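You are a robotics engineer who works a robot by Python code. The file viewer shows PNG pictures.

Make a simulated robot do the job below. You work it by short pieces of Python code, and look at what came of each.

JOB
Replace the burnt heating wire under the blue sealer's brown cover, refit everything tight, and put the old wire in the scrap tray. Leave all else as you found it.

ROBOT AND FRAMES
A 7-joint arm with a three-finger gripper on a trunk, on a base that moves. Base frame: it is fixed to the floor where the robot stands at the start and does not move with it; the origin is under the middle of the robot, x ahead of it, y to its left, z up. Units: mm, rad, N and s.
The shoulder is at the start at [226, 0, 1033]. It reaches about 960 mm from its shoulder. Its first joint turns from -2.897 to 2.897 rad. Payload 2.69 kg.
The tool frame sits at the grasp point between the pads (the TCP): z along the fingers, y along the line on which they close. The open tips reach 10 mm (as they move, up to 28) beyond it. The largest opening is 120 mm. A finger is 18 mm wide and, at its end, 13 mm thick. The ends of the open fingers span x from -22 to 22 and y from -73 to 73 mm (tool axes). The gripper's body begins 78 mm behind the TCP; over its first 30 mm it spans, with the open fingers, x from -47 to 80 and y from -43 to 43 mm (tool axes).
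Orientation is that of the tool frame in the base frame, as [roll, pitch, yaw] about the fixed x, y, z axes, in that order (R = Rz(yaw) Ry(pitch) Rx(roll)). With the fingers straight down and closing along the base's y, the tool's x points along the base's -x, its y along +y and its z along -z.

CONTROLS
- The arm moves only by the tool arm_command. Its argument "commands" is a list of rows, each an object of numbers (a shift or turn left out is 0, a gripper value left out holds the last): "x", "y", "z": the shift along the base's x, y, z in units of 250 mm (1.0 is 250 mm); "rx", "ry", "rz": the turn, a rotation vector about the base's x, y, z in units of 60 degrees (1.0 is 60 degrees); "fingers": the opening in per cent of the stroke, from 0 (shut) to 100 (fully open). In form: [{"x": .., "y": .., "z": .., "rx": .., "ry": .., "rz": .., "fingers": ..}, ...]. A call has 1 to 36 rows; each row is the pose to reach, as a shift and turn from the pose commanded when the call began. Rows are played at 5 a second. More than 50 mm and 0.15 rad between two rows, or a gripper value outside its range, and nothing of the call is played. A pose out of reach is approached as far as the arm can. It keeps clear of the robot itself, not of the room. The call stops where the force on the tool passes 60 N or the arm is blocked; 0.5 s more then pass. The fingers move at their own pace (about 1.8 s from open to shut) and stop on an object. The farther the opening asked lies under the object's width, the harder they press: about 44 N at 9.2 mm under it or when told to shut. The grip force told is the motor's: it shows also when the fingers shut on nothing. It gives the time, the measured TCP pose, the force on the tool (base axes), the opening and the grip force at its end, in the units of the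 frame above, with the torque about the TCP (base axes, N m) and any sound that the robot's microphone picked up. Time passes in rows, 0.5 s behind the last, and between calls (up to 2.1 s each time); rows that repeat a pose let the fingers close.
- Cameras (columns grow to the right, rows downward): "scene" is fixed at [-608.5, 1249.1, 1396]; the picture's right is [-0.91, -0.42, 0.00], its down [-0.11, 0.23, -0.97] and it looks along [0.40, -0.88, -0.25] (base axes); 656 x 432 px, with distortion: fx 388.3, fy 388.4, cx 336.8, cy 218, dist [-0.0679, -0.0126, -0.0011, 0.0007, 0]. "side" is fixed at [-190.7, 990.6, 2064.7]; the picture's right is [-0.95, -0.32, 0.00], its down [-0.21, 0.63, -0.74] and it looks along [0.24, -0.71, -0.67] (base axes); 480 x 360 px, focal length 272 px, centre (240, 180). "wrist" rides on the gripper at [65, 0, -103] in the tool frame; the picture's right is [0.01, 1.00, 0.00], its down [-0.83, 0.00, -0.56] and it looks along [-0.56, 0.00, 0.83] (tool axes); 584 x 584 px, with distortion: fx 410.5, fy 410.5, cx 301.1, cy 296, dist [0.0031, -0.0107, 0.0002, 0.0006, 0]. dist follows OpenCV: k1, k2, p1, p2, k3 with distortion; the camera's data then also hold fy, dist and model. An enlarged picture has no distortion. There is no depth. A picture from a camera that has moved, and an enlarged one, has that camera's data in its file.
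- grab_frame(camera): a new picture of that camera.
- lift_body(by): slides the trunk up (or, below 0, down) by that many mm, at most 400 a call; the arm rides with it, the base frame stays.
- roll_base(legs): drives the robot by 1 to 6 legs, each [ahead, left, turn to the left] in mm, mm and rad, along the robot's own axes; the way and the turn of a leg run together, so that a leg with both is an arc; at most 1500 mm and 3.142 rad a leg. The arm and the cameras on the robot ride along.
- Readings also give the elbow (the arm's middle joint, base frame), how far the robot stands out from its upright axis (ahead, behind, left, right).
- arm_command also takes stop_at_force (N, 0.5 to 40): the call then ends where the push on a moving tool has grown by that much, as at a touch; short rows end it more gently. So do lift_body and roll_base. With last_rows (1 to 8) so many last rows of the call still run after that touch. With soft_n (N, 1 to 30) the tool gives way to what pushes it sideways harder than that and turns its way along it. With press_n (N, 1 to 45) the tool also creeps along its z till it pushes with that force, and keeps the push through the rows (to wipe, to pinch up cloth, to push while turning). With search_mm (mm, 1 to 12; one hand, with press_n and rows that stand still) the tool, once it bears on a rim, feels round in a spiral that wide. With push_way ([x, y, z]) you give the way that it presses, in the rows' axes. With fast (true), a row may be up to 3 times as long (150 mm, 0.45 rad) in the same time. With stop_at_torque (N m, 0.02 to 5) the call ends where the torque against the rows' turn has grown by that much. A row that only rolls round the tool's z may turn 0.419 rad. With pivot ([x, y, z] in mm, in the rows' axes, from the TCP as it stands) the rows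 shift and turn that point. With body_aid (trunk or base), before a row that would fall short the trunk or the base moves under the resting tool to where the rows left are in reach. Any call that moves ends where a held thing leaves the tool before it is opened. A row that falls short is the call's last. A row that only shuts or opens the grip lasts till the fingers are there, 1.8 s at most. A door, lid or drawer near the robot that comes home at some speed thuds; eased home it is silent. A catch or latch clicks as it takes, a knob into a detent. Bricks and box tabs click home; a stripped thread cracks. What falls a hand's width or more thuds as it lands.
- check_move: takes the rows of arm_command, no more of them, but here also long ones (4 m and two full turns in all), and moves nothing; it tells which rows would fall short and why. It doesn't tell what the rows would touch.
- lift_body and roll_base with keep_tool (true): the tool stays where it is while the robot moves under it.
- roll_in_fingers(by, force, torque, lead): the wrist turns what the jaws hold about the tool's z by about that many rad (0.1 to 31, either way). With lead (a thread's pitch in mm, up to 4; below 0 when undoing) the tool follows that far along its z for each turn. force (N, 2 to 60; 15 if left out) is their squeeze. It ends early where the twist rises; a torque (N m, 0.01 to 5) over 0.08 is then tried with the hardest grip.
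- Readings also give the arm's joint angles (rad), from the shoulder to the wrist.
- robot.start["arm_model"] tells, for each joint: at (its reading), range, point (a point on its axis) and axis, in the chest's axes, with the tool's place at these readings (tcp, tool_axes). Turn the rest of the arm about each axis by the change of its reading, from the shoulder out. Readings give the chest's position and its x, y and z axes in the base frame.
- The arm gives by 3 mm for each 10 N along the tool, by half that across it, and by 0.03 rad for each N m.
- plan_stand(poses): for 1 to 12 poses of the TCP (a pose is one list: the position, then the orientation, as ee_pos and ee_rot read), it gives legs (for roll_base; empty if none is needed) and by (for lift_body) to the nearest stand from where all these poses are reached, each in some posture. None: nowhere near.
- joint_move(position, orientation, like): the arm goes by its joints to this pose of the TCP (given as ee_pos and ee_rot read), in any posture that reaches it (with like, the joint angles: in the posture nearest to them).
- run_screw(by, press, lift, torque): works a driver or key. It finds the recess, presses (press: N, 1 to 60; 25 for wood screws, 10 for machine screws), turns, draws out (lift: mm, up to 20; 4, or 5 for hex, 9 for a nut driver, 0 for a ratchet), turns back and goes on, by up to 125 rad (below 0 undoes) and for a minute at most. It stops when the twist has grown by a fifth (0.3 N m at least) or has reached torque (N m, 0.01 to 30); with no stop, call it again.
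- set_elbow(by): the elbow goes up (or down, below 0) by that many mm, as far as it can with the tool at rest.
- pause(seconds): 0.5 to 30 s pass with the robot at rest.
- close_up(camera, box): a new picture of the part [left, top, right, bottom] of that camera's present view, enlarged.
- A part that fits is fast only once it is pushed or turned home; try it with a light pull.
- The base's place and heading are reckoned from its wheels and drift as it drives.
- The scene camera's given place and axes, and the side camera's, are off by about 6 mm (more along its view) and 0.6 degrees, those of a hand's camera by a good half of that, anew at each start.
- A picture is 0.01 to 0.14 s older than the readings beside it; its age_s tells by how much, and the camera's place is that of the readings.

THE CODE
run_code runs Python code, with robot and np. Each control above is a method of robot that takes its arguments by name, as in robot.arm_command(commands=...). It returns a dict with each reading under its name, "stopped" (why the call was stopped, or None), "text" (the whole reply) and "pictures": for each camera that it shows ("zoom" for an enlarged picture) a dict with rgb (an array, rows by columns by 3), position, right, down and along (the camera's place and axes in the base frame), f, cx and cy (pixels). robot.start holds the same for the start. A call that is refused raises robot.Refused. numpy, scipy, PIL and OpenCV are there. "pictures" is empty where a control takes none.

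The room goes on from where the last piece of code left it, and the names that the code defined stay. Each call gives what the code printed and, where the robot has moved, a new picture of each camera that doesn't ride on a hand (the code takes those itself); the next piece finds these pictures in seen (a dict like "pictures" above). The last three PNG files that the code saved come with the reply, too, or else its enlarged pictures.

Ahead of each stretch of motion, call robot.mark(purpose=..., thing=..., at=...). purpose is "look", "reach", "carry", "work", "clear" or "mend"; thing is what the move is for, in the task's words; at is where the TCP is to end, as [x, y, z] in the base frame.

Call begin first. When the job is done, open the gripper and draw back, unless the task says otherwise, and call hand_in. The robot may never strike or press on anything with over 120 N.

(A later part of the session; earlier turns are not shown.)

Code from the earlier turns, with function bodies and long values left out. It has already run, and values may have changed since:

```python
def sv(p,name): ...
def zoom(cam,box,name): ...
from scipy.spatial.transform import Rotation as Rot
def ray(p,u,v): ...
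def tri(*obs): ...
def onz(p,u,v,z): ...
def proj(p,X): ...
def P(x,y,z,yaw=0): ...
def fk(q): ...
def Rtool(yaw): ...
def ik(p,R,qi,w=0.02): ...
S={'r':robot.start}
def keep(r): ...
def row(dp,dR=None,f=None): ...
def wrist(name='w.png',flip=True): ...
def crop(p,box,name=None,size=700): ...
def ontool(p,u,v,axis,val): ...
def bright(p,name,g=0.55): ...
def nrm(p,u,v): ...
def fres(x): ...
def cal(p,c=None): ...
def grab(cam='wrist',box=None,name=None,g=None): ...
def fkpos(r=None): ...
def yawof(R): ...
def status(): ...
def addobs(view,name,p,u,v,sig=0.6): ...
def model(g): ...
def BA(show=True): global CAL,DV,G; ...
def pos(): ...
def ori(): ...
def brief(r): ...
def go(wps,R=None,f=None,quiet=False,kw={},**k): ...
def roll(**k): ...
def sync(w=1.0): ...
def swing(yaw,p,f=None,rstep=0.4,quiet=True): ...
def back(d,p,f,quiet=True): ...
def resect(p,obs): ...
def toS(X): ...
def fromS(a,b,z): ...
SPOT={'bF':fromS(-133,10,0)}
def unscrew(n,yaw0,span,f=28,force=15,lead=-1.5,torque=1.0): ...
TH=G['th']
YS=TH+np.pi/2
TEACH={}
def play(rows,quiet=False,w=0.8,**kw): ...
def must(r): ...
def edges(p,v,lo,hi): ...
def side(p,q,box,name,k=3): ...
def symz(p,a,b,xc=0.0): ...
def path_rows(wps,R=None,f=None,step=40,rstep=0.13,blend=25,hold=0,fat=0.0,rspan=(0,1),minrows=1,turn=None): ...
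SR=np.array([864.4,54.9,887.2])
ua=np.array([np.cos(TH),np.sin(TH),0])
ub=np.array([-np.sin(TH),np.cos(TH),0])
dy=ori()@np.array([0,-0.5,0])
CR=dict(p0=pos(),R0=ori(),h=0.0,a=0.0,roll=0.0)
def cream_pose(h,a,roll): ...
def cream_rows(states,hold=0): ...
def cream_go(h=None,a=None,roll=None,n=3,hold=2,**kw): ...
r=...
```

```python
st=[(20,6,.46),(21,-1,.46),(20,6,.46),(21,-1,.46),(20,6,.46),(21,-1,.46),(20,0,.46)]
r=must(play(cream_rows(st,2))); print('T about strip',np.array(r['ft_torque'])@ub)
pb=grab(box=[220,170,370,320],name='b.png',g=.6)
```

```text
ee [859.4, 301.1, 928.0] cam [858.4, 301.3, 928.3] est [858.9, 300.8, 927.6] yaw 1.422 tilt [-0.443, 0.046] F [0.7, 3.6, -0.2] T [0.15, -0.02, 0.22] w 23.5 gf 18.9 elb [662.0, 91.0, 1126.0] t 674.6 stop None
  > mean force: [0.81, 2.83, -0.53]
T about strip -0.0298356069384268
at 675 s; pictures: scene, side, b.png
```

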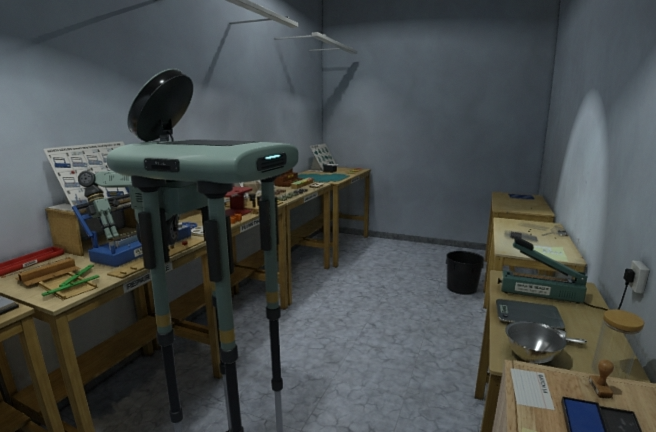

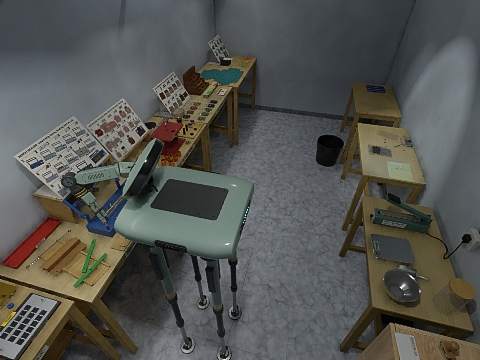

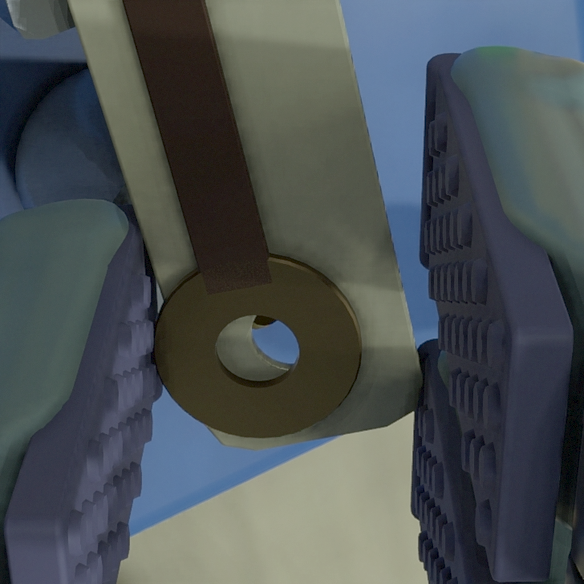

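```python
r=must(play(cream_rows([(20,0,.38),(20,0,.27),(20,0,.16),(19,0,.06),(17.5,0,0),(15.5,0,0)],2)))
CR['h'],CR['a'],CR['roll']=15.5,0,0
pb=grab(box=[220,170,370,320],name='b.png',g=.6)
pb2=grab(box=[260,220,330,290],name='c.png',g=.6)
```

```text
ee [848.5, 302.5, 926.5] cam [849.9, 301.8, 925.5] est [849.1, 301.7, 925.6] yaw 1.401 tilt [-0.002, 0.063] F [1.2, 3.0, 0.3] T [0.09, -0.03, 0.24] w 23.5 gf 18.7 elb [578.0, 48.0, 1126.0] t 676.4 stop None
  > mean force: [0.88, 2.44, -0.14]
at 676 s; pictures: scene, side, b.png, c.png
```

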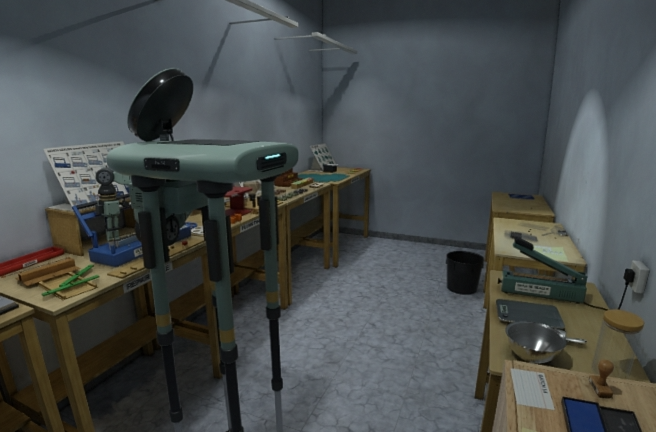

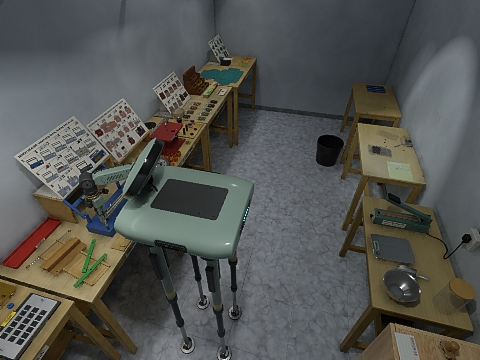

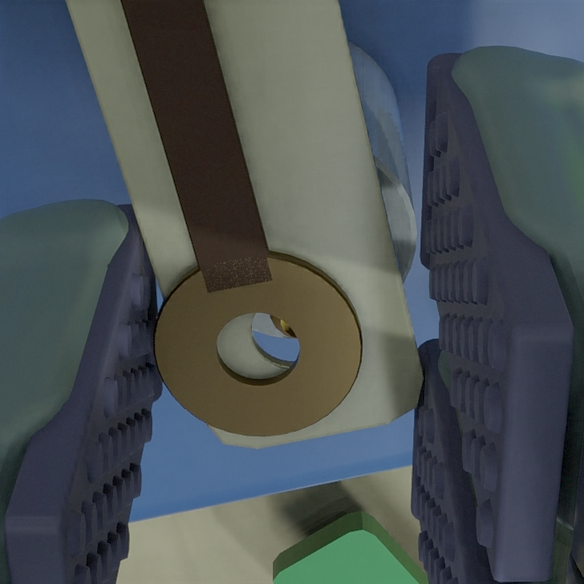

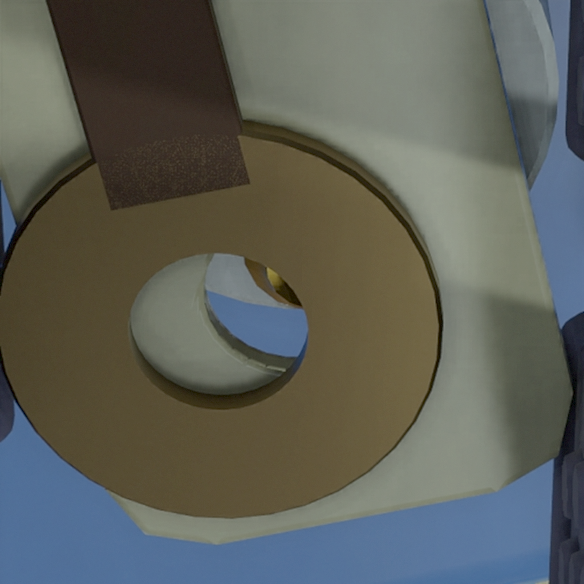

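```python
adj=0.5*ub-0.4*ua
rows=cream_rows([(h,0,0) for h in (14.5,13.5,12.5,11.5,10.5,9.5,8,6.5)],1)
for q in rows:
    q['x']+=adj[0]/250; q['y']+=adj[1]/250
r=play(rows,stop_at_force=3)
if r['stopped'] is None: CR['h']=6.5
pb=grab(box=[220,170,370,320],name='b.png',g=.6)
s1=grab('scene',[100,228,140,255],'c.png',.6)
```

```text
ee [849.9, 301.7, 919.9] cam [849.7, 302.2, 920.9] est [849.3, 301.8, 920.1] yaw 1.404 tilt [-0.001, 0.046] F [1.0, 3.4, -0.5] T [0.09, -0.05, 0.28] w 23.5 gf 19.0 elb [580.0, 54.0, 1128.0] t 678.2 stop stopped in row 7: the force on the tool changed by as much as was asked; the commanded pose now lies on the row's line, as far along as the tool got
  > stopped in row 7: the force on the tool changed by as much as was asked; the commanded pose now lies on the row's line, as far along as the tool got
at 678 s; pictures: scene, side, b.png, c.png
```

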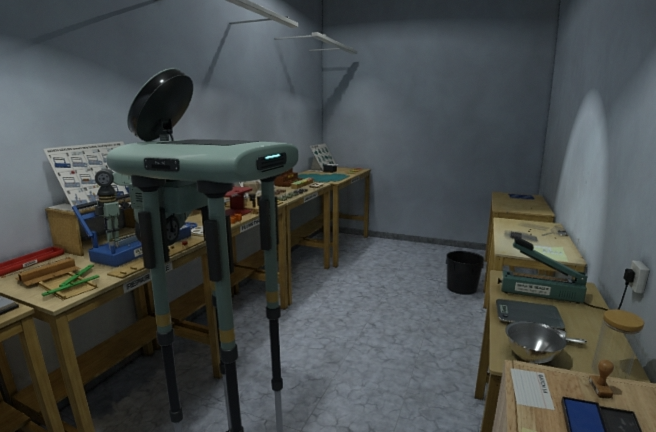

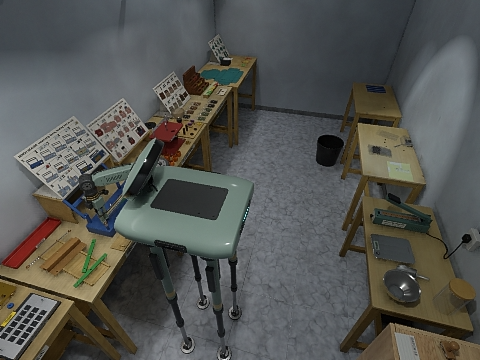

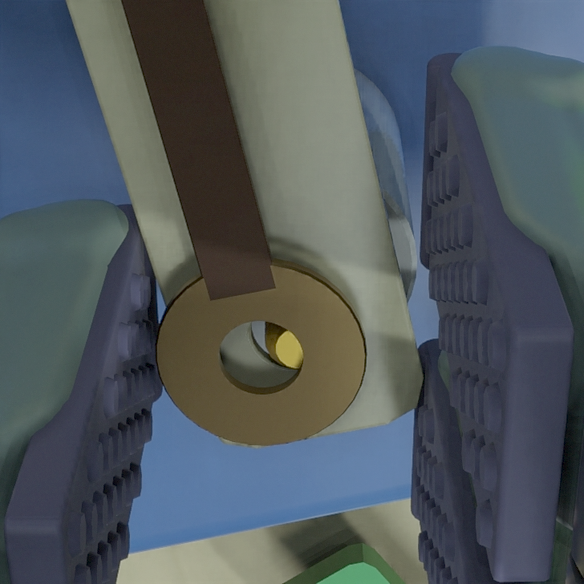

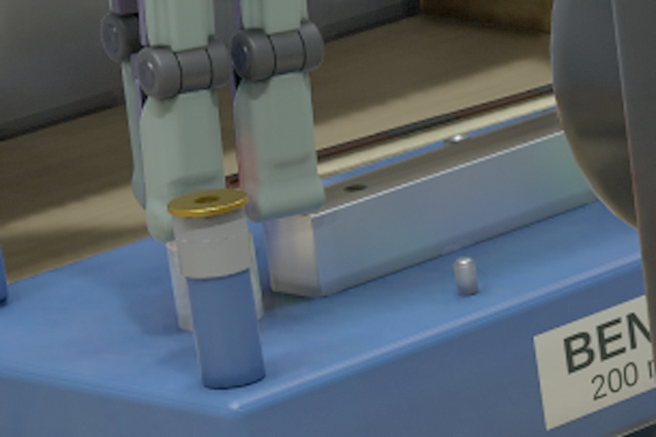

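```python
CR['h']=10.8
adj=0.7*ub+0.1*ua
rows=cream_rows([(h,0,0) for h in (10.3,9,7.5,6,4.5,3,1.5,0.3)],2)
for q in rows:
    q['x']+=adj[0]/250; q['y']+=adj[1]/250
r=play(rows,stop_at_force=8)
pb=grab(box=[220,170,370,320],name='b.png',g=.6)
s1=grab('scene',[100,228,140,255],'c.png',.6)
```

```text
ee [848.5, 304.2, 912.7] cam [848.8, 304.1, 912.5] est [848.6, 303.9, 911.6] yaw 1.401 tilt [0.002, -0.007] F [1.1, 0.7, 7.5] T [-0.02, -0.01, 0.32] w 23.5 gf 18.8 elb [584.0, 56.0, 1133.0] t 680.4 stop None
  > mean force: [0.48, 0.74, 7.44]
at 680 s; pictures: scene, side, b.png, c.png
```

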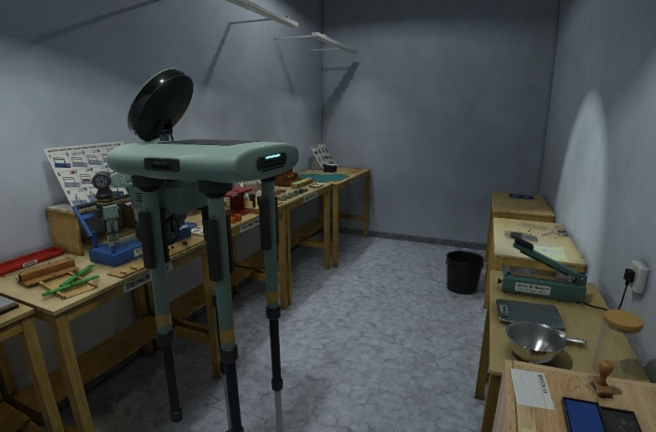

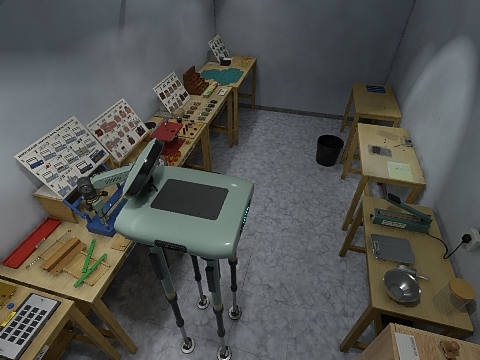

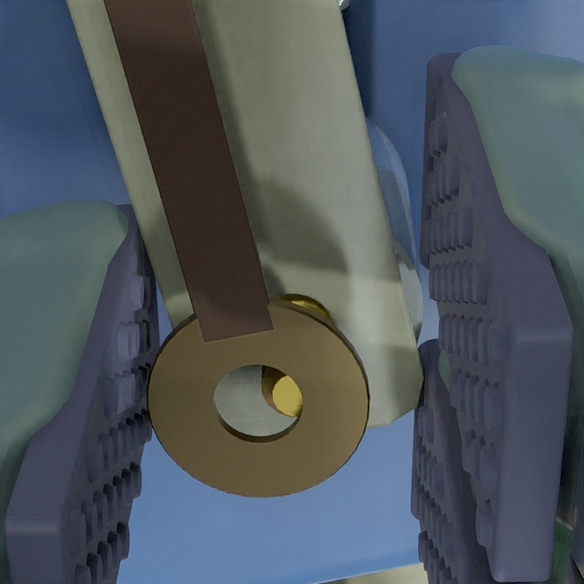

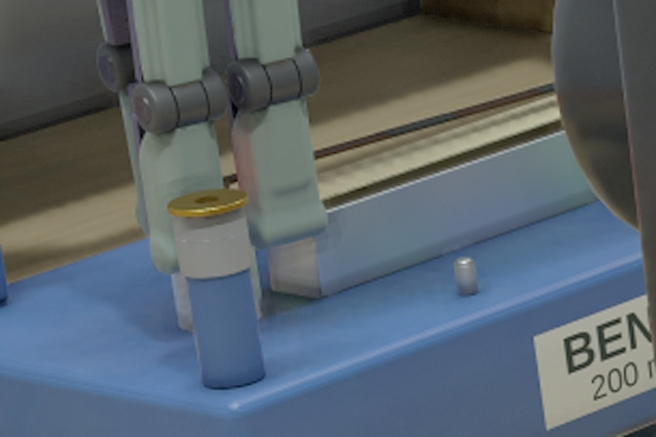

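```python
robot.mark(purpose='clear',thing='cream strip',at=[849,304,935])
r=must(play([row([0,0,1.0]),row([0,0,1.8]),row([0,0,1.8],f=27),row([0,0,1.8],f=27)]))
pb=grab(box=[220,170,370,320],name='b.png',g=.6)
s1=grab('scene',[100,228,140,255],'c.png',.6)
```

```text
ee [848.9, 304.3, 912.8] cam [849.7, 303.7, 912.0] est [849.0, 303.9, 912.4] yaw 1.395 tilt [-0.001, -0.004] F [-0.6, -0.4, 0.2] T [0.02, -0.01, 0.03] w 33.0 gf 0.1 elb [587.0, 58.0, 1133.0] t 681.7 stop None
  > mean force: [0.29, 0.13, 0.13]
at 682 s; pictures: scene, side, b.png, c.png
```

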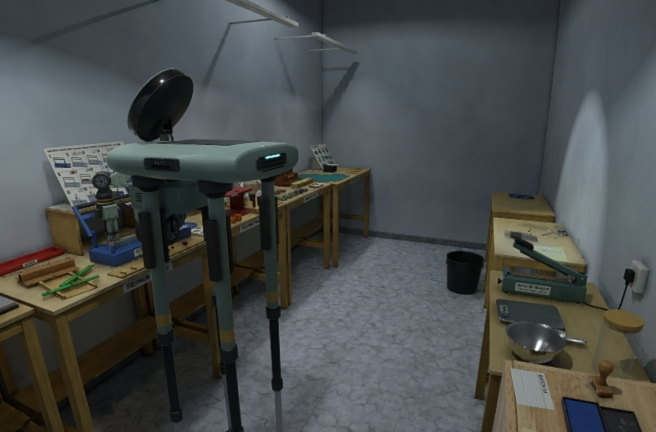

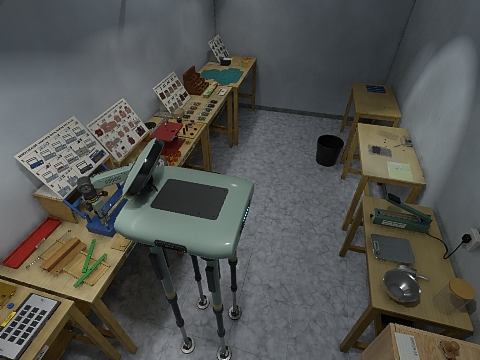

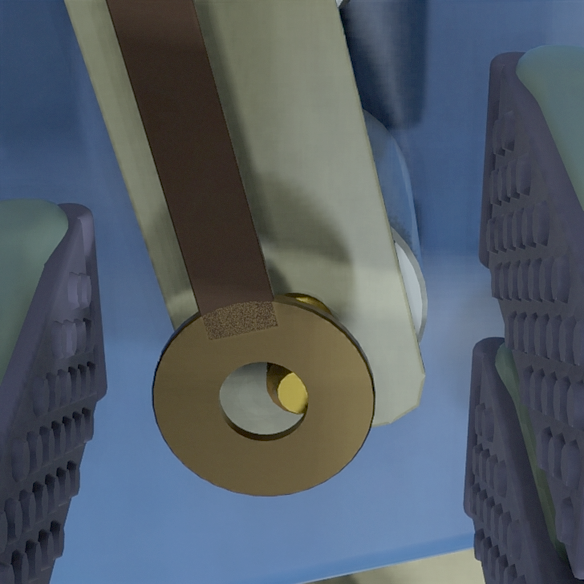

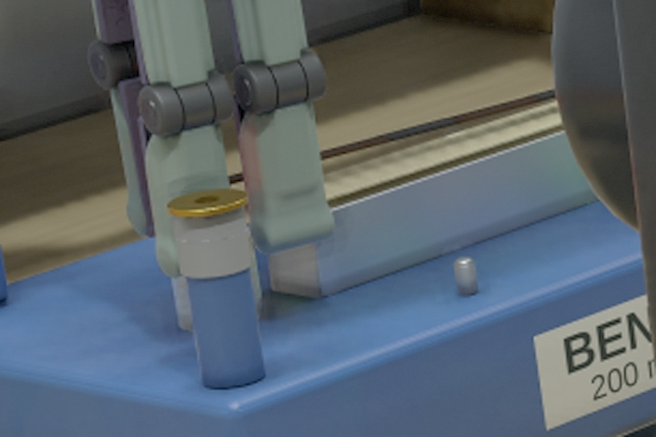

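```python
t=fromS(1.5,2,0); p=pos()
robot.mark(purpose='reach',thing='burnt wire',at=[*t[:2].round(0),915])
r=must(go([[p[0],p[1],945],[t[0],t[1]+10,945],[t[0],t[1],935],[t[0],t[1],927]],Rtool(YS),f=11,fat=0.45,step=20,rstep=0.1,rspan=(0.25,0.9),hold=2,blend=10))
wq=grab(name='b.png',g=.7)
pq=grab(box=[240,190,350,300],name='c.png',g=.6)
```

```text
ee [858.2, 180.3, 925.7] cam [858.2, 181.4, 926.2] est [858.1, 181.5, 925.9] yaw 1.631 tilt [0.002, 0.003] F [-0.3, 0.7, -0.2] T [-0.01, 0.01, -0.01] w 12.5 gf 0.0 elb [535.0, 31.0, 1106.0] t 684.4 stop None
  > mean force: [0.27, -0.09, -0.82]
at 684 s; pictures: scene, side, b.png, c.png
```

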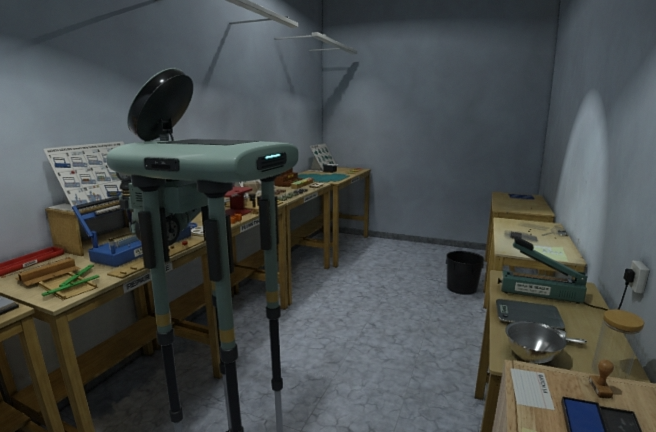

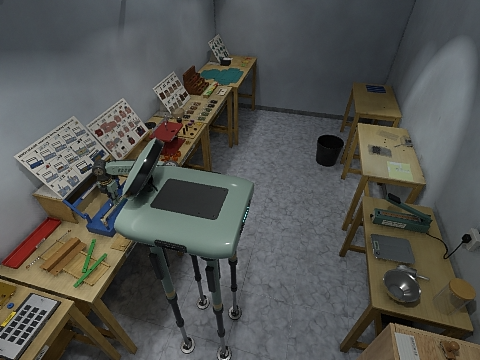

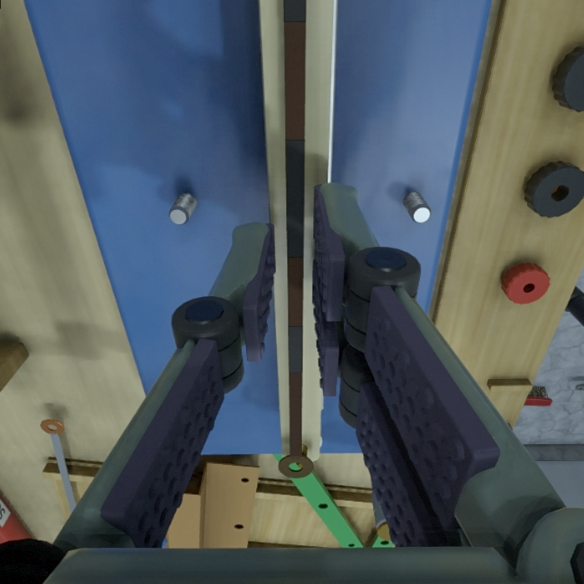

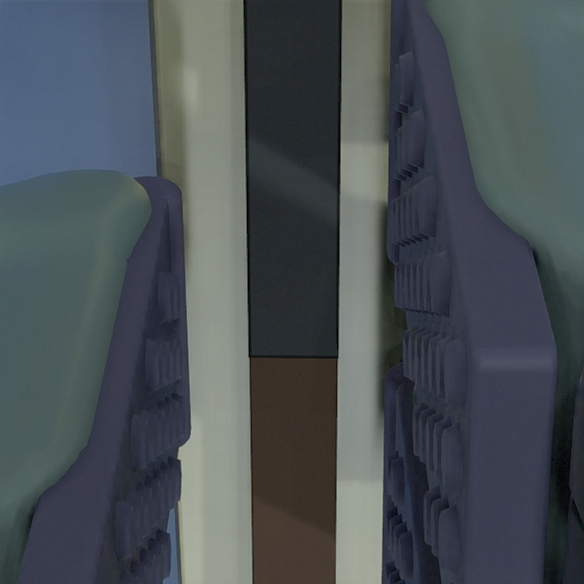

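```python
t=pos()+ori()@np.array([0,0.3,0]); t[2]=915.6
r=go([t],Rtool(yawof(ori())-0.008),step=2.5,kw=dict(stop_at_force=3),hold=1)
pa=grab(box=[240,200,350,310],name='a.png',g=.6)
r=play([row([0,0,0],f=0),row([0,0,0],f=0),row([0,0,0],f=0)])
pb=grab(box=[240,200,350,310],name='b.png',g=.6)
if r['gripper_width']>4:
    robot.mark(purpose='carry',thing='burnt wire to the scrap tray',at=[1172,510,840])
    r=go([pos()+[0,0,18]],step=3,kw=dict(stop_at_force=6))
wq=grab(name='c.png',g=.7)
```

```text
ee [857.7, 180.5, 916.2] cam [857.2, 180.7, 916.5] est [857.5, 181.1, 916.1] yaw 1.629 tilt [0.003, 0.004] F [0.2, 0.1, 0.5] T [-0.02, 0.01, 0.03] w 12.5 gf 0.1 elb [532.0, 29.0, 1101.0] t 686.0 stop None
ee [857.6, 180.5, 916.3] cam [857.0, 181.5, 916.2] est [857.4, 181.2, 916.1] yaw 1.625 tilt [-0.002, 0.002] F [-0.3, -0.5, 0.2] T [-0.01, -0.01, 0.03] w 5.8 gf 43.6 elb [529.0, 32.0, 1099.0] t 687.4 stop None
  > mean force: [-0.19, -0.1, 0.11]
ee [857.2, 179.9, 934.0] cam [857.4, 182.6, 934.3] est [857.3, 181.4, 933.9] yaw 1.623 tilt [-0.003, 0.002] F [0.4, 0.5, 0.0] T [0.02, 0.0, -0.02] w 5.8 gf 43.2 elb [532.0, 32.0, 1109.0] t 689.3 stop None
at 689 s; pictures: scene, side, a.png, b.png, c.png
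```

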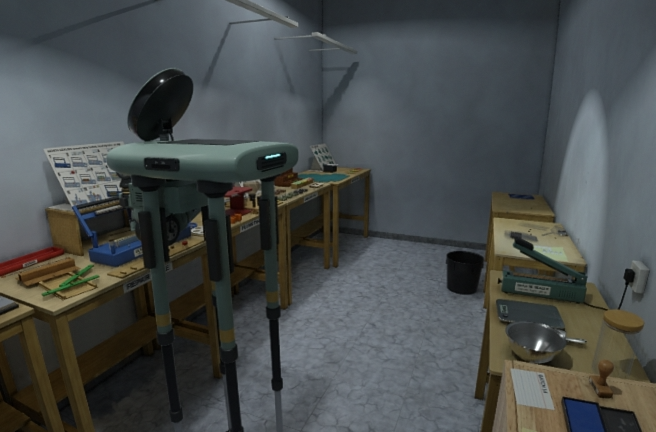

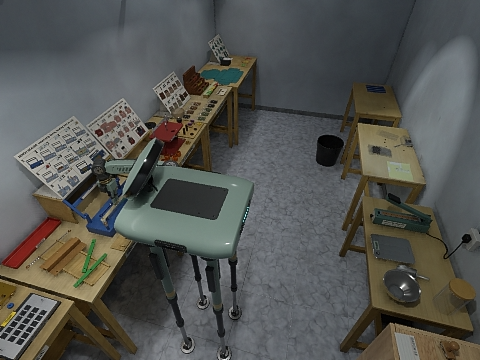

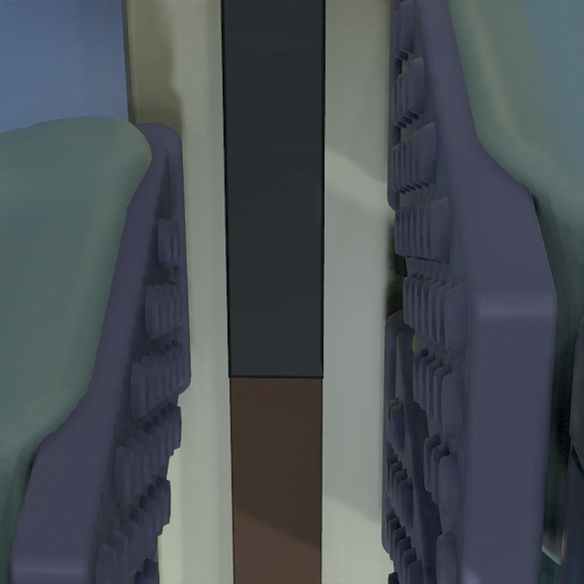

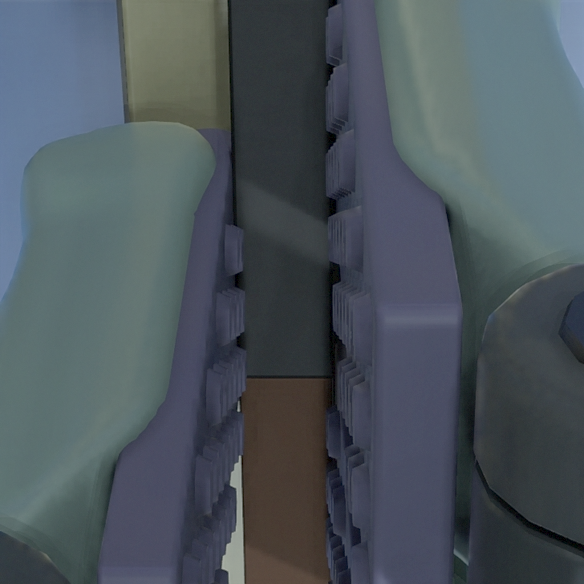

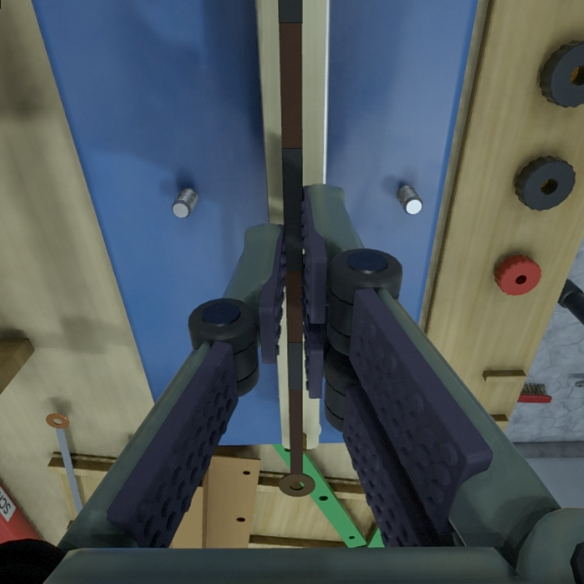

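```python
print(SPOT); print(TEACH)
p=grab('wrist',name='a.png')
s=robot.grab_frame(camera='scene')
from PIL import Image
Image.fromarray(s['pictures']['scene']['rgb']).save('b.png')
s2=robot.grab_frame(camera='side')
Image.fromarray(s2['pictures']['side']['rgb']).save('c.png')
print(s['text'])
```

```text
{'bF': array([721.94570073, 181.40549297, 824.20013486]), 'bB': array([728.6227871 , 129.87084939, 824.16613297]), 'sF': (array([750.30257546, 550.2852424 , 843.21239297]), array([[-1.02543022e-01, -9.94728126e-01,  9.40736572e-04],
       [-9.94726935e-01,  1.02541093e-01, -1.91018781e-03],
       [ 1.80365339e-03, -1.13165244e-03, -9.99997733e-01]])), 'cover': (array([942.88145525, 529.14770012, 850.66924697]), array([[-9.42377826e-02, -9.95549698e-01, -1.96956687e-04],
       [-9.95549559e-01,  9.42376542e-02,  5.82590931e-04],
       [-5.61437489e-04,  2.50982221e-04, -9.99999811e-01]])), 'rL_tcp': (array([718.92425823, 240.27566912, 840.35224741]), array([[ 0.06886369, -0.99762166, -0.00296896],
       [-0.99761859, -0.0688744 ,  0.00367026],
       [-0.00386602,  0.00270914, -0.99998886]])), 'rL': array([718.54358302, 239.87381822, 820.80765463]), 'wL_tcp': (array([797.51221496, 338.11374674, 939.09106725]), array([[ 0.99785076,  0.06548685,  0.00230874],
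       [ 0.06548424, -0.9978529 ,  0.00118776],
       [ 0.00238157, -0.00103402, -0.99999663]])), 'rR_tcp': (array([730.95110576,  20.46407925, 839.76636461]), array([[-0.26840219, -0.96330408, -0.00234578],
       [-0.96330642,  0.26839871,  0.00169799],
       [-0.00100607,  0.00271545, -0.99999581]])), 'rR': array([730.40244878,  20.13162418, 821.41405992]), 'wR_tcp': (array([818.10828867,  17.02000527, 940.48428521]), array([[-9.97452402e-01, -7.12888714e-02, -2.56946287e-03],
       [-7.12875869e-02,  9.97455630e-01, -5.88197241e-04],
       [ 2.60485712e-03, -4.03527944e-04, -9.99996526e-01]]))}
{'sF': (array([809.14720104, 175.77883367, 890.38194929]), array([[ 0.06159839, -0.99809781, -0.00252884],
       [-0.99808956, -0.06160963,  0.00463534],
       [-0.00478232,  0.00223848, -0.99998606]])), 'sB': (array([902.12709433, 183.44493637, 890.16557873]), array([[ 0.06809054, -0.99767692,  0.00210692],
       [-0.99766196, -0.06807682,  0.00601389],
       [-0.00585649, -0.00251149, -0.9999797 ]])), 'cover': (array([856.3072855 , 179.33550752, 896.3758402 ]), array([[ 6.47736066e-02, -9.97899932e-01, -3.25297279e-04],
       [-9.97896128e-01, -6.47724465e-02, -2.80131148e-03],
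       [ 2.77435823e-03,  5.06063942e-04, -9.99996023e-01]])), 'wL': (array([847.58928288, 304.58719653, 916.36649384]), array([[ 9.97956659e-01,  6.38885488e-02,  8.71717398e-04],
       [ 6.38856289e-02, -9.97952584e-01,  3.04410822e-03],
       [ 1.06441629e-03, -2.98219785e-03, -9.99994987e-01]])), 'wR': (array([862.55121327,  54.36465647, 915.60119159]), array([[-9.97463403e-01, -7.11232470e-02, -2.87106741e-03],
       [-7.11214925e-02,  9.97467408e-01, -7.08777101e-04],
       [ 2.91420669e-03, -5.02784621e-04, -9.99995627e-01]])), 'wire': (array([856.11395263, 178.11752153, 913.95537029]), array([[ 6.59051891e-02, -9.97824716e-01, -1.53010367e-03],
       [-9.97825390e-01, -6.59066131e-02,  8.99587413e-04],
       [-9.98474506e-04,  1.46748881e-03, -9.99998425e-01]]))}
taken
at 689 s; pictures: a.png, b.png, c.png
```

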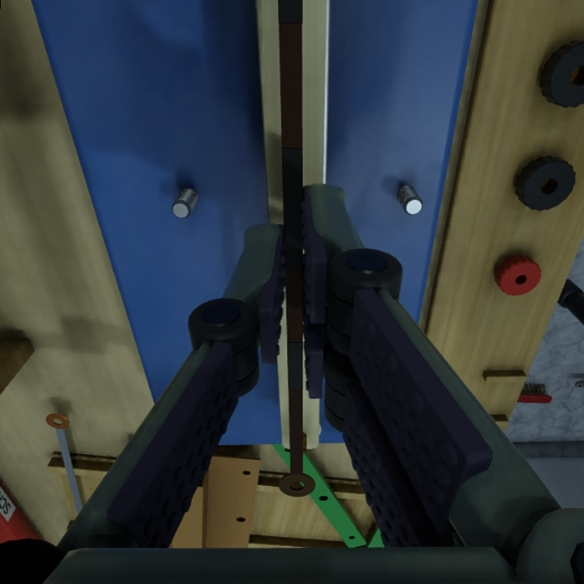

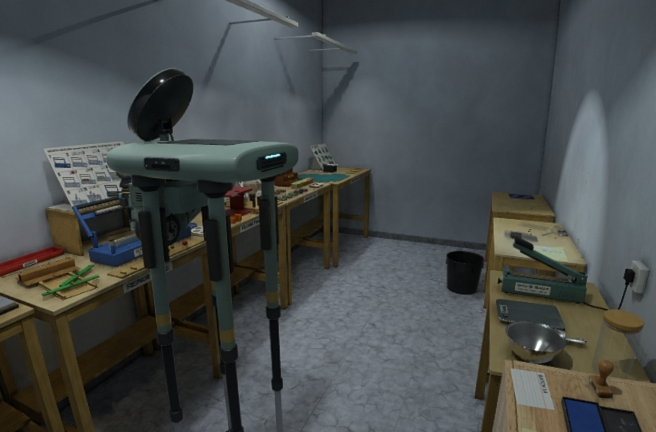

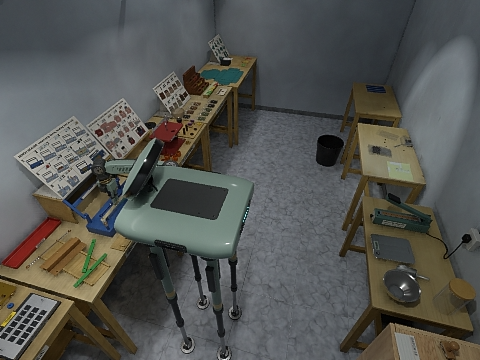

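```python
print(S['r']['text'])
z=grab('side',box=[0,130,160,310],name='a.png',g=.8)
z2=grab('scene',box=[0,170,200,320],name='b.png',g=.7)
tray=fromS(326,312,0); print(tray)
for a in (280,372):
    for b in (155,470): print(a,b,fromS(a,b,828).round(0))
w=[pos()+[0,0,40], fromS(0,330,975), np.r_[tray[:2],960], np.r_[tray[:2],880]]
rows=path_rows(w,Rtool(1.637),None,step=45,blend=80)
print(len(rows)); print(robot.check_move(commands=rows)['text'])
print(robot.start['arm_model'])
```

```text
clock: 689.3
ee_pos: [857.2, 179.9, 934.0]
ee_rot: [3.139, 0.002, -1.519]
contact_force: [0.4, 0.5, 0.0]
ft_torque: [0.02, 0.0, -0.02]
gripper_width: 5.8
gripper_force: 43.2
joint angles: [1.552, 1.798, -1.318, 1.948, 1.88, -1.717, -1.101]
elbow: [532.5, 32.0, 1108.9]
joints allow a turn about the tool's z of: [1.222, -1.92]
trunk travel left (down, up): [-594.0, 19.0]
robot x, y, heading: [241.7, 361.6, 0.076]
stands out: [650.0, 306.0, 306.0, 419.0]
chest position: [367.2, 369.9, 1016.7]
chest axes: [[0.9971, 0.0757, 0.0], [-0.0757, 0.9971, 0.0], [0.0, 0.0, 1.0]]
[1160.87064426  512.71468237    0.        ]
280 155 [1125.  353.  828.]
280 470 [1105.  667.  828.]
372 155 [1217.  359.  828.]
372 470 [1196.  673.  828.]
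21
every row is in reach
{'at': [2.00608, 1.74969, -1.05348, 1.82858, 1.90433, -2.00992, -0.05358], 'range': [[-2.86234, 2.86234], [-1.15192, 2.16421], [-2.56563, 2.56563], [0.03491, 2.56563], [-2.86234, 2.86234], [-2.00713, 2.00713], [-3.00197, 3.00197]], 'point': [[100.0, 0.0, 100.0], [100.0, 0.0, 0.0], [55.2, -96.4, 19.2], [-20.3, -331.3, 81.2], [77.1, -370.1, 140.6], [298.4, -382.2, 244.7], [298.4, -382.2, 174.7]], 'axis': [[0.0, 0.0, -1.0], [-0.9068, 0.4216, 0.0], [-0.4149, -0.8923, 0.1779], [-0.3832, 0.3487, 0.8553], [0.9037, -0.0497, 0.4252], [-0.0547, -0.9985, -0.0003], [0.0, 0.0003, -1.0]], 'slides': [False, False, False, False, False, False, False], 'tcp': [298.4, -382.2, 9.3], 'tool_axes': [[-1.0, 0.0012, 0.0], [0.0012, 1.0, 0.0003], [0.0, 0.0003, -1.0]]}
at 689 s; pictures: scene, side, a.png, b.png
```

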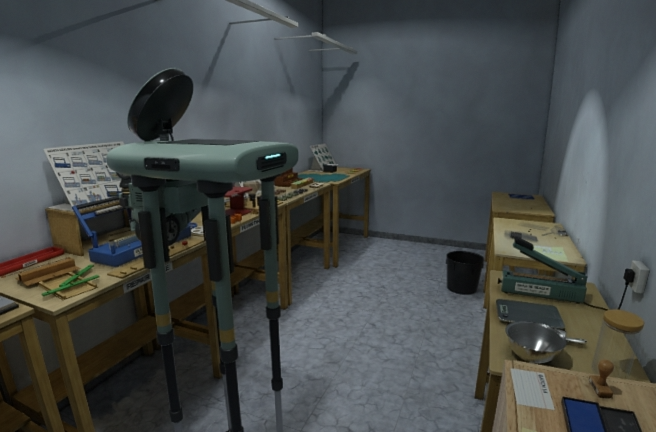

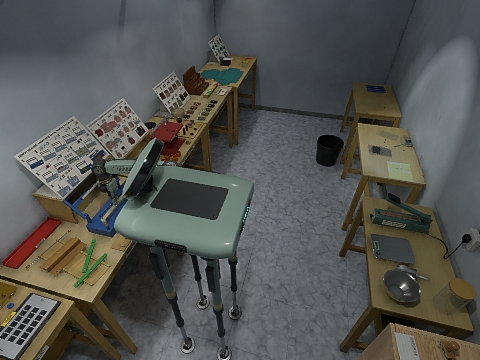

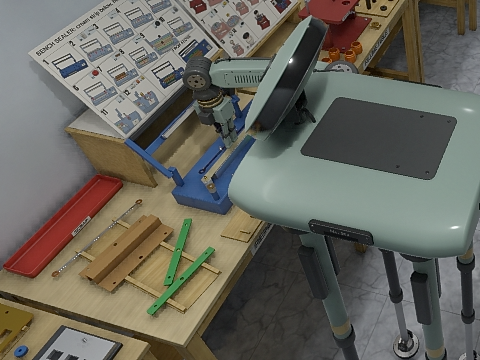

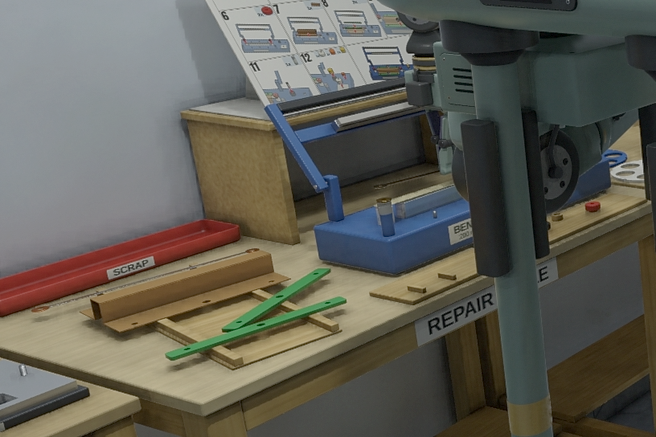

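```python
robot.mark(purpose='carry',thing='burnt wire to the scrap tray',at=[1161,513,836])
p0=pos()
w=[p0+[0,0,42], fromS(0,335,978), fromS(170,335,978)]
rows=path_rows(w,Rtool(1.637),None,step=28,blend=70)
print(len(rows))
r=play(rows)
print(r['text'])
p=grab('wrist',name='a.png',g=.7)
z=grab('side',box=[0,130,160,310],name='b.png',g=.8)
```

```text
23
ee [1002.5, 525.4, 976.1] cam [1003.5, 525.7, 977.5] est [1003.1, 525.4, 977.0] yaw 1.64 tilt [-0.001, 0.0] F [0.0, 0.6, -0.3] T [0.01, 0.0, -0.01] w 5.8 gf 43.5 elb [779.0, 249.0, 1147.0] t 694.4 stop None
clock: 694.4
ee_pos: [1002.5, 525.4, 976.1]
ee_rot: [3.139, 0.0, -1.501]
contact_force: [0.0, 0.6, -0.3]
ft_torque: [0.01, 0.0, -0.01]
gripper_width: 5.8
gripper_force: 43.5
joint angles: [0.569, 1.937, -1.468, 1.428, 1.923, -1.719, -0.66]
elbow: [779.1, 248.9, 1146.9]
joints allow a turn about the tool's z of: [3.665, -2.269]
trunk travel left (down, up): [-594.0, 19.0]
robot x, y, heading: [241.7, 361.6, 0.076]
stands out: [823.0, 306.0, 306.0, 306.0]
chest position: [367.2, 369.8, 1015.3]
chest axes: [[0.9971, 0.0757, 0.0002], [-0.0757, 0.9971, 0.0], [-0.0002, 0.0, 1.0]]
at 694 s; pictures: scene, side, a.png, b.png
```

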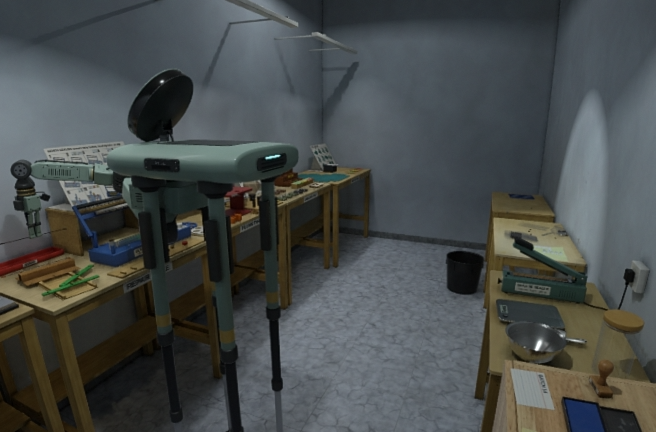

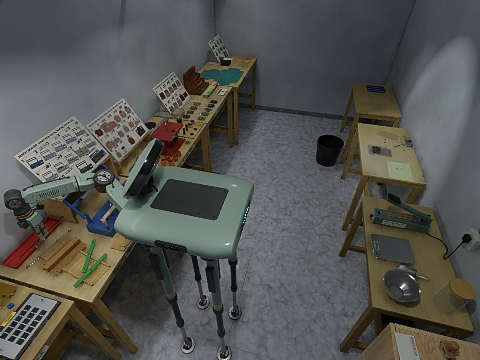

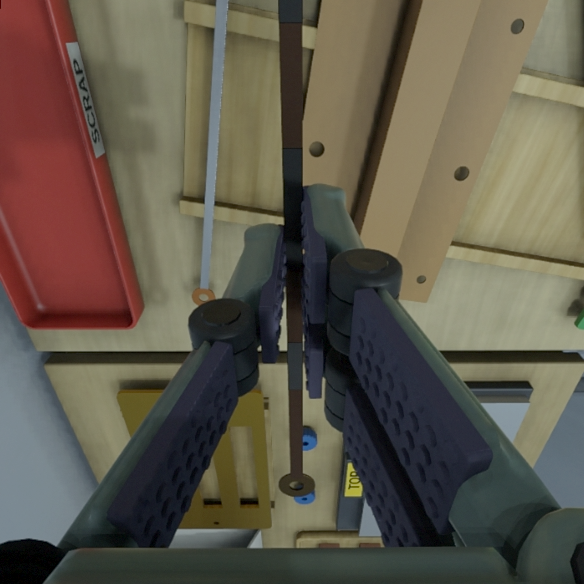

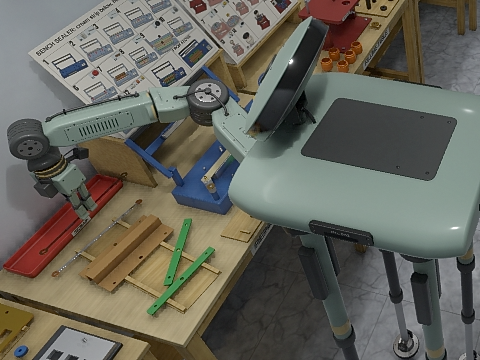

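```python
pA=p
for uv in [(30,327),(133,327),(143,305),(97,150),(66,20),(0,270),(20,315)]:
    X=onz(pA,*uv,828); print(uv,X,toS(X))
zA=grab('wrist',box=[160,190,280,310],name='a.png',g=.8)
zB=grab('wrist',box=[160,0,280,120],name='b.png',g=.8)
zC=grab('wrist',box=[0,200,160,360],name='c.png',g=.8)
```

```text
(30, 327) [1197.9  669.7  828. ] [373.3 466.2 828. ]
(133, 327) [1119.4  664.5  828. ] [294.6 466.2 828. ]
(143, 305) [1108.8  643.1  828. ] [282.6 445.5 828. ]
(97, 150) [1119.8  532.4  828. ] [286.3 334.3 828. ]
(66, 20) [1122.6  468.7  828. ] [284.9 270.6 828. ]
(0, 270) [1203.9  619.6  828. ] [376.  415.8 828. ]
(20, 315) [1202.   658.5  828. ] [376.6 454.8 828. ]
at 694 s; pictures: a.png, b.png, c.png
```

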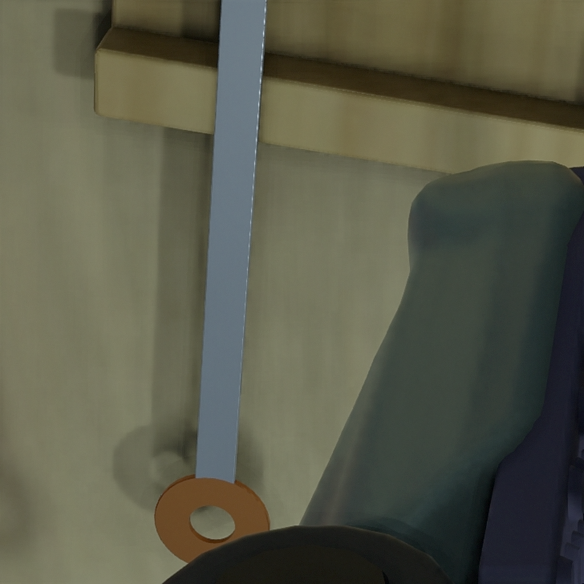

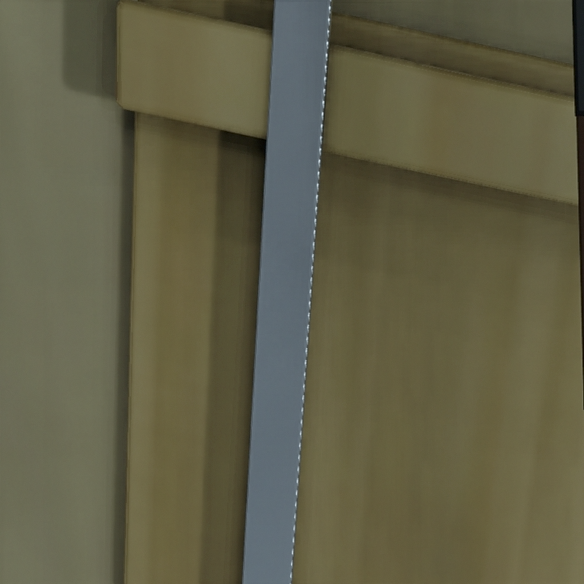

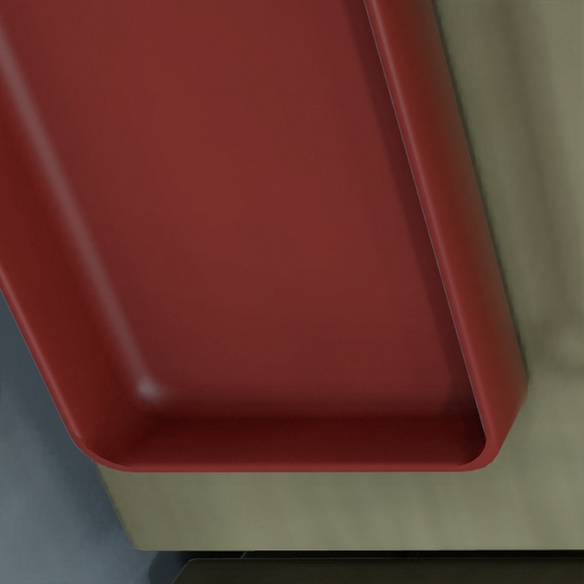

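```python
sc=grab('scene'); sd=grab('side')
zs=grab('scene',box=[292,20,352,80],name='a.png'); zd=grab('side',box=[190,0,250,60],name='b.png')
print(onz(zA,212,522,816.5), onz(zA,215,470,816.5), onz(zA,243,5,816.5), onz(zB,269,580,816.5), onz(zB,302,5,816.5))
for t in [fromS(328,311,836)]:
    rows=path_rows([fromS(328,311,900),t],Rtool(1.637),None,step=30,blend=50)
    print(robot.check_move(commands=rows)['text'])
```

```text
[1066.6  641.3  816.5] [1065.5  631.5  816.5] [1057.3  557.   816.5] [1052.1  513.   816.5] [1046.   455.4  816.5]
every row is in reach
at 694 s; pictures: scene, side, a.png, b.png
```

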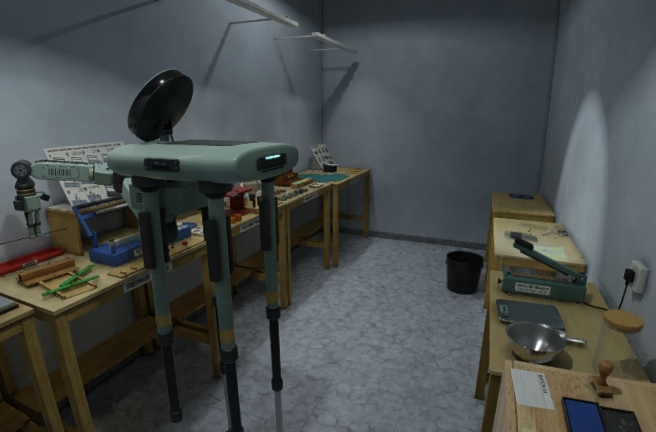

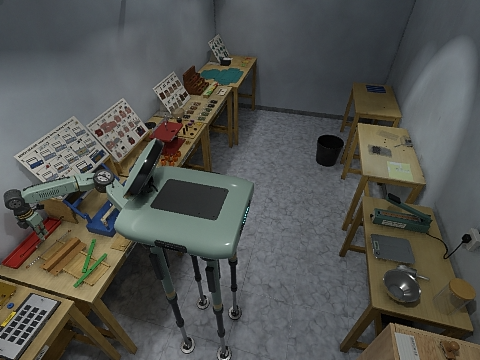

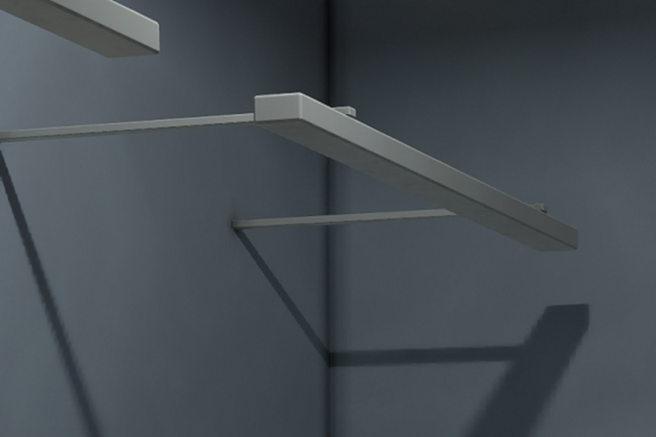

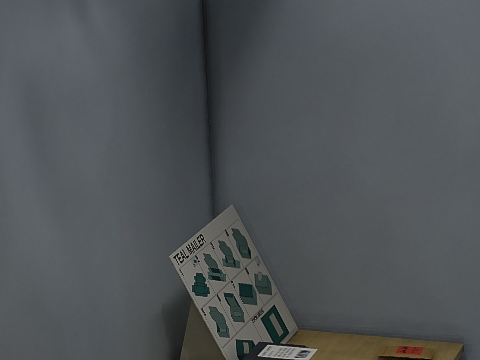

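```python
o1,d1=ray(zs,329,300); o2,d2=ray(zd,208,100)
A=np.c_[d1[:2],-d2[:2]]; t=np.linalg.solve(A,(o2-o1)[:2]); C=o1+d1*t[0]; print(C,toS(C))
zf=grab('side',box=[245,70,365,160],name='a.png')
zw=grab('wrist',box=[0,280,240,520],name='b.png',g=.6)
```

```text
[ 1378.58726394 -2690.31518761  1978.2232851 ] [  332.4 -2898.4  1978.2]
at 694 s; pictures: a.png, b.png
```

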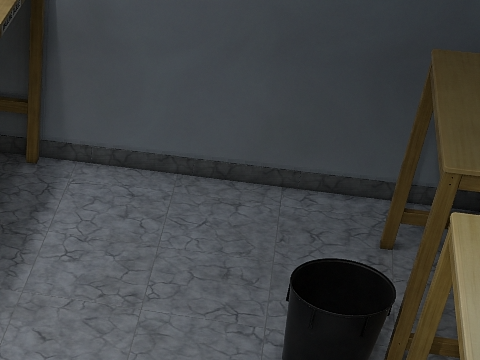

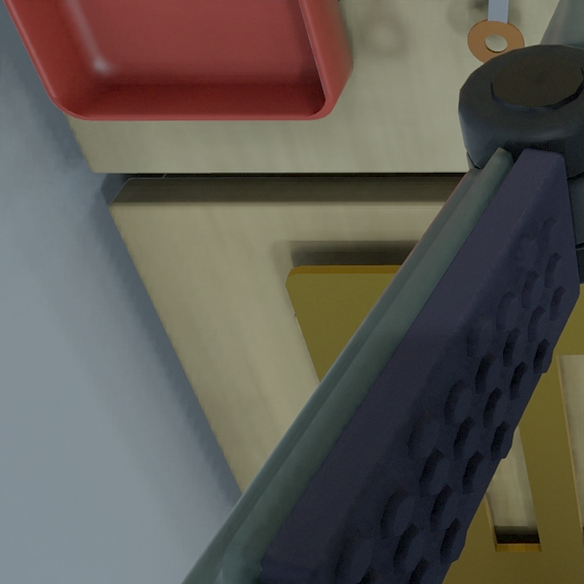

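```python
print(toS(onz(zw,90,172,800)),toS(onz(zw,68,118,800)))
tgt=fromS(323,311,880)
robot.mark(purpose='carry',thing='burnt wire to the scrap tray',at=fromS(323,311,836).round().tolist())
r=go([fromS(323,311,935),tgt],Rtool(1.637),step=26,blend=60)
print(r['elbow'])
p=grab('wrist',name='a.png',g=.7)
z=grab('side',box=[0,170,110,290],name='b.png',g=.8)
```

```text
[401.  515.2 800. ] [399.8 490.  800. ]
ee [1156.7, 510.8, 881.3] cam [1156.4, 512.2, 881.0] est [1156.9, 511.5, 880.8] yaw 1.64 tilt [0.004, -0.007] F [-0.1, 0.2, -0.1] T [-0.04, -0.01, 0.0] w 5.8 gf 43.3 elb [825.0, 377.0, 1077.0] t 696.8 stop None
[824.7, 377.3, 1077.0]
at 697 s; pictures: scene, side, a.png, b.png
```

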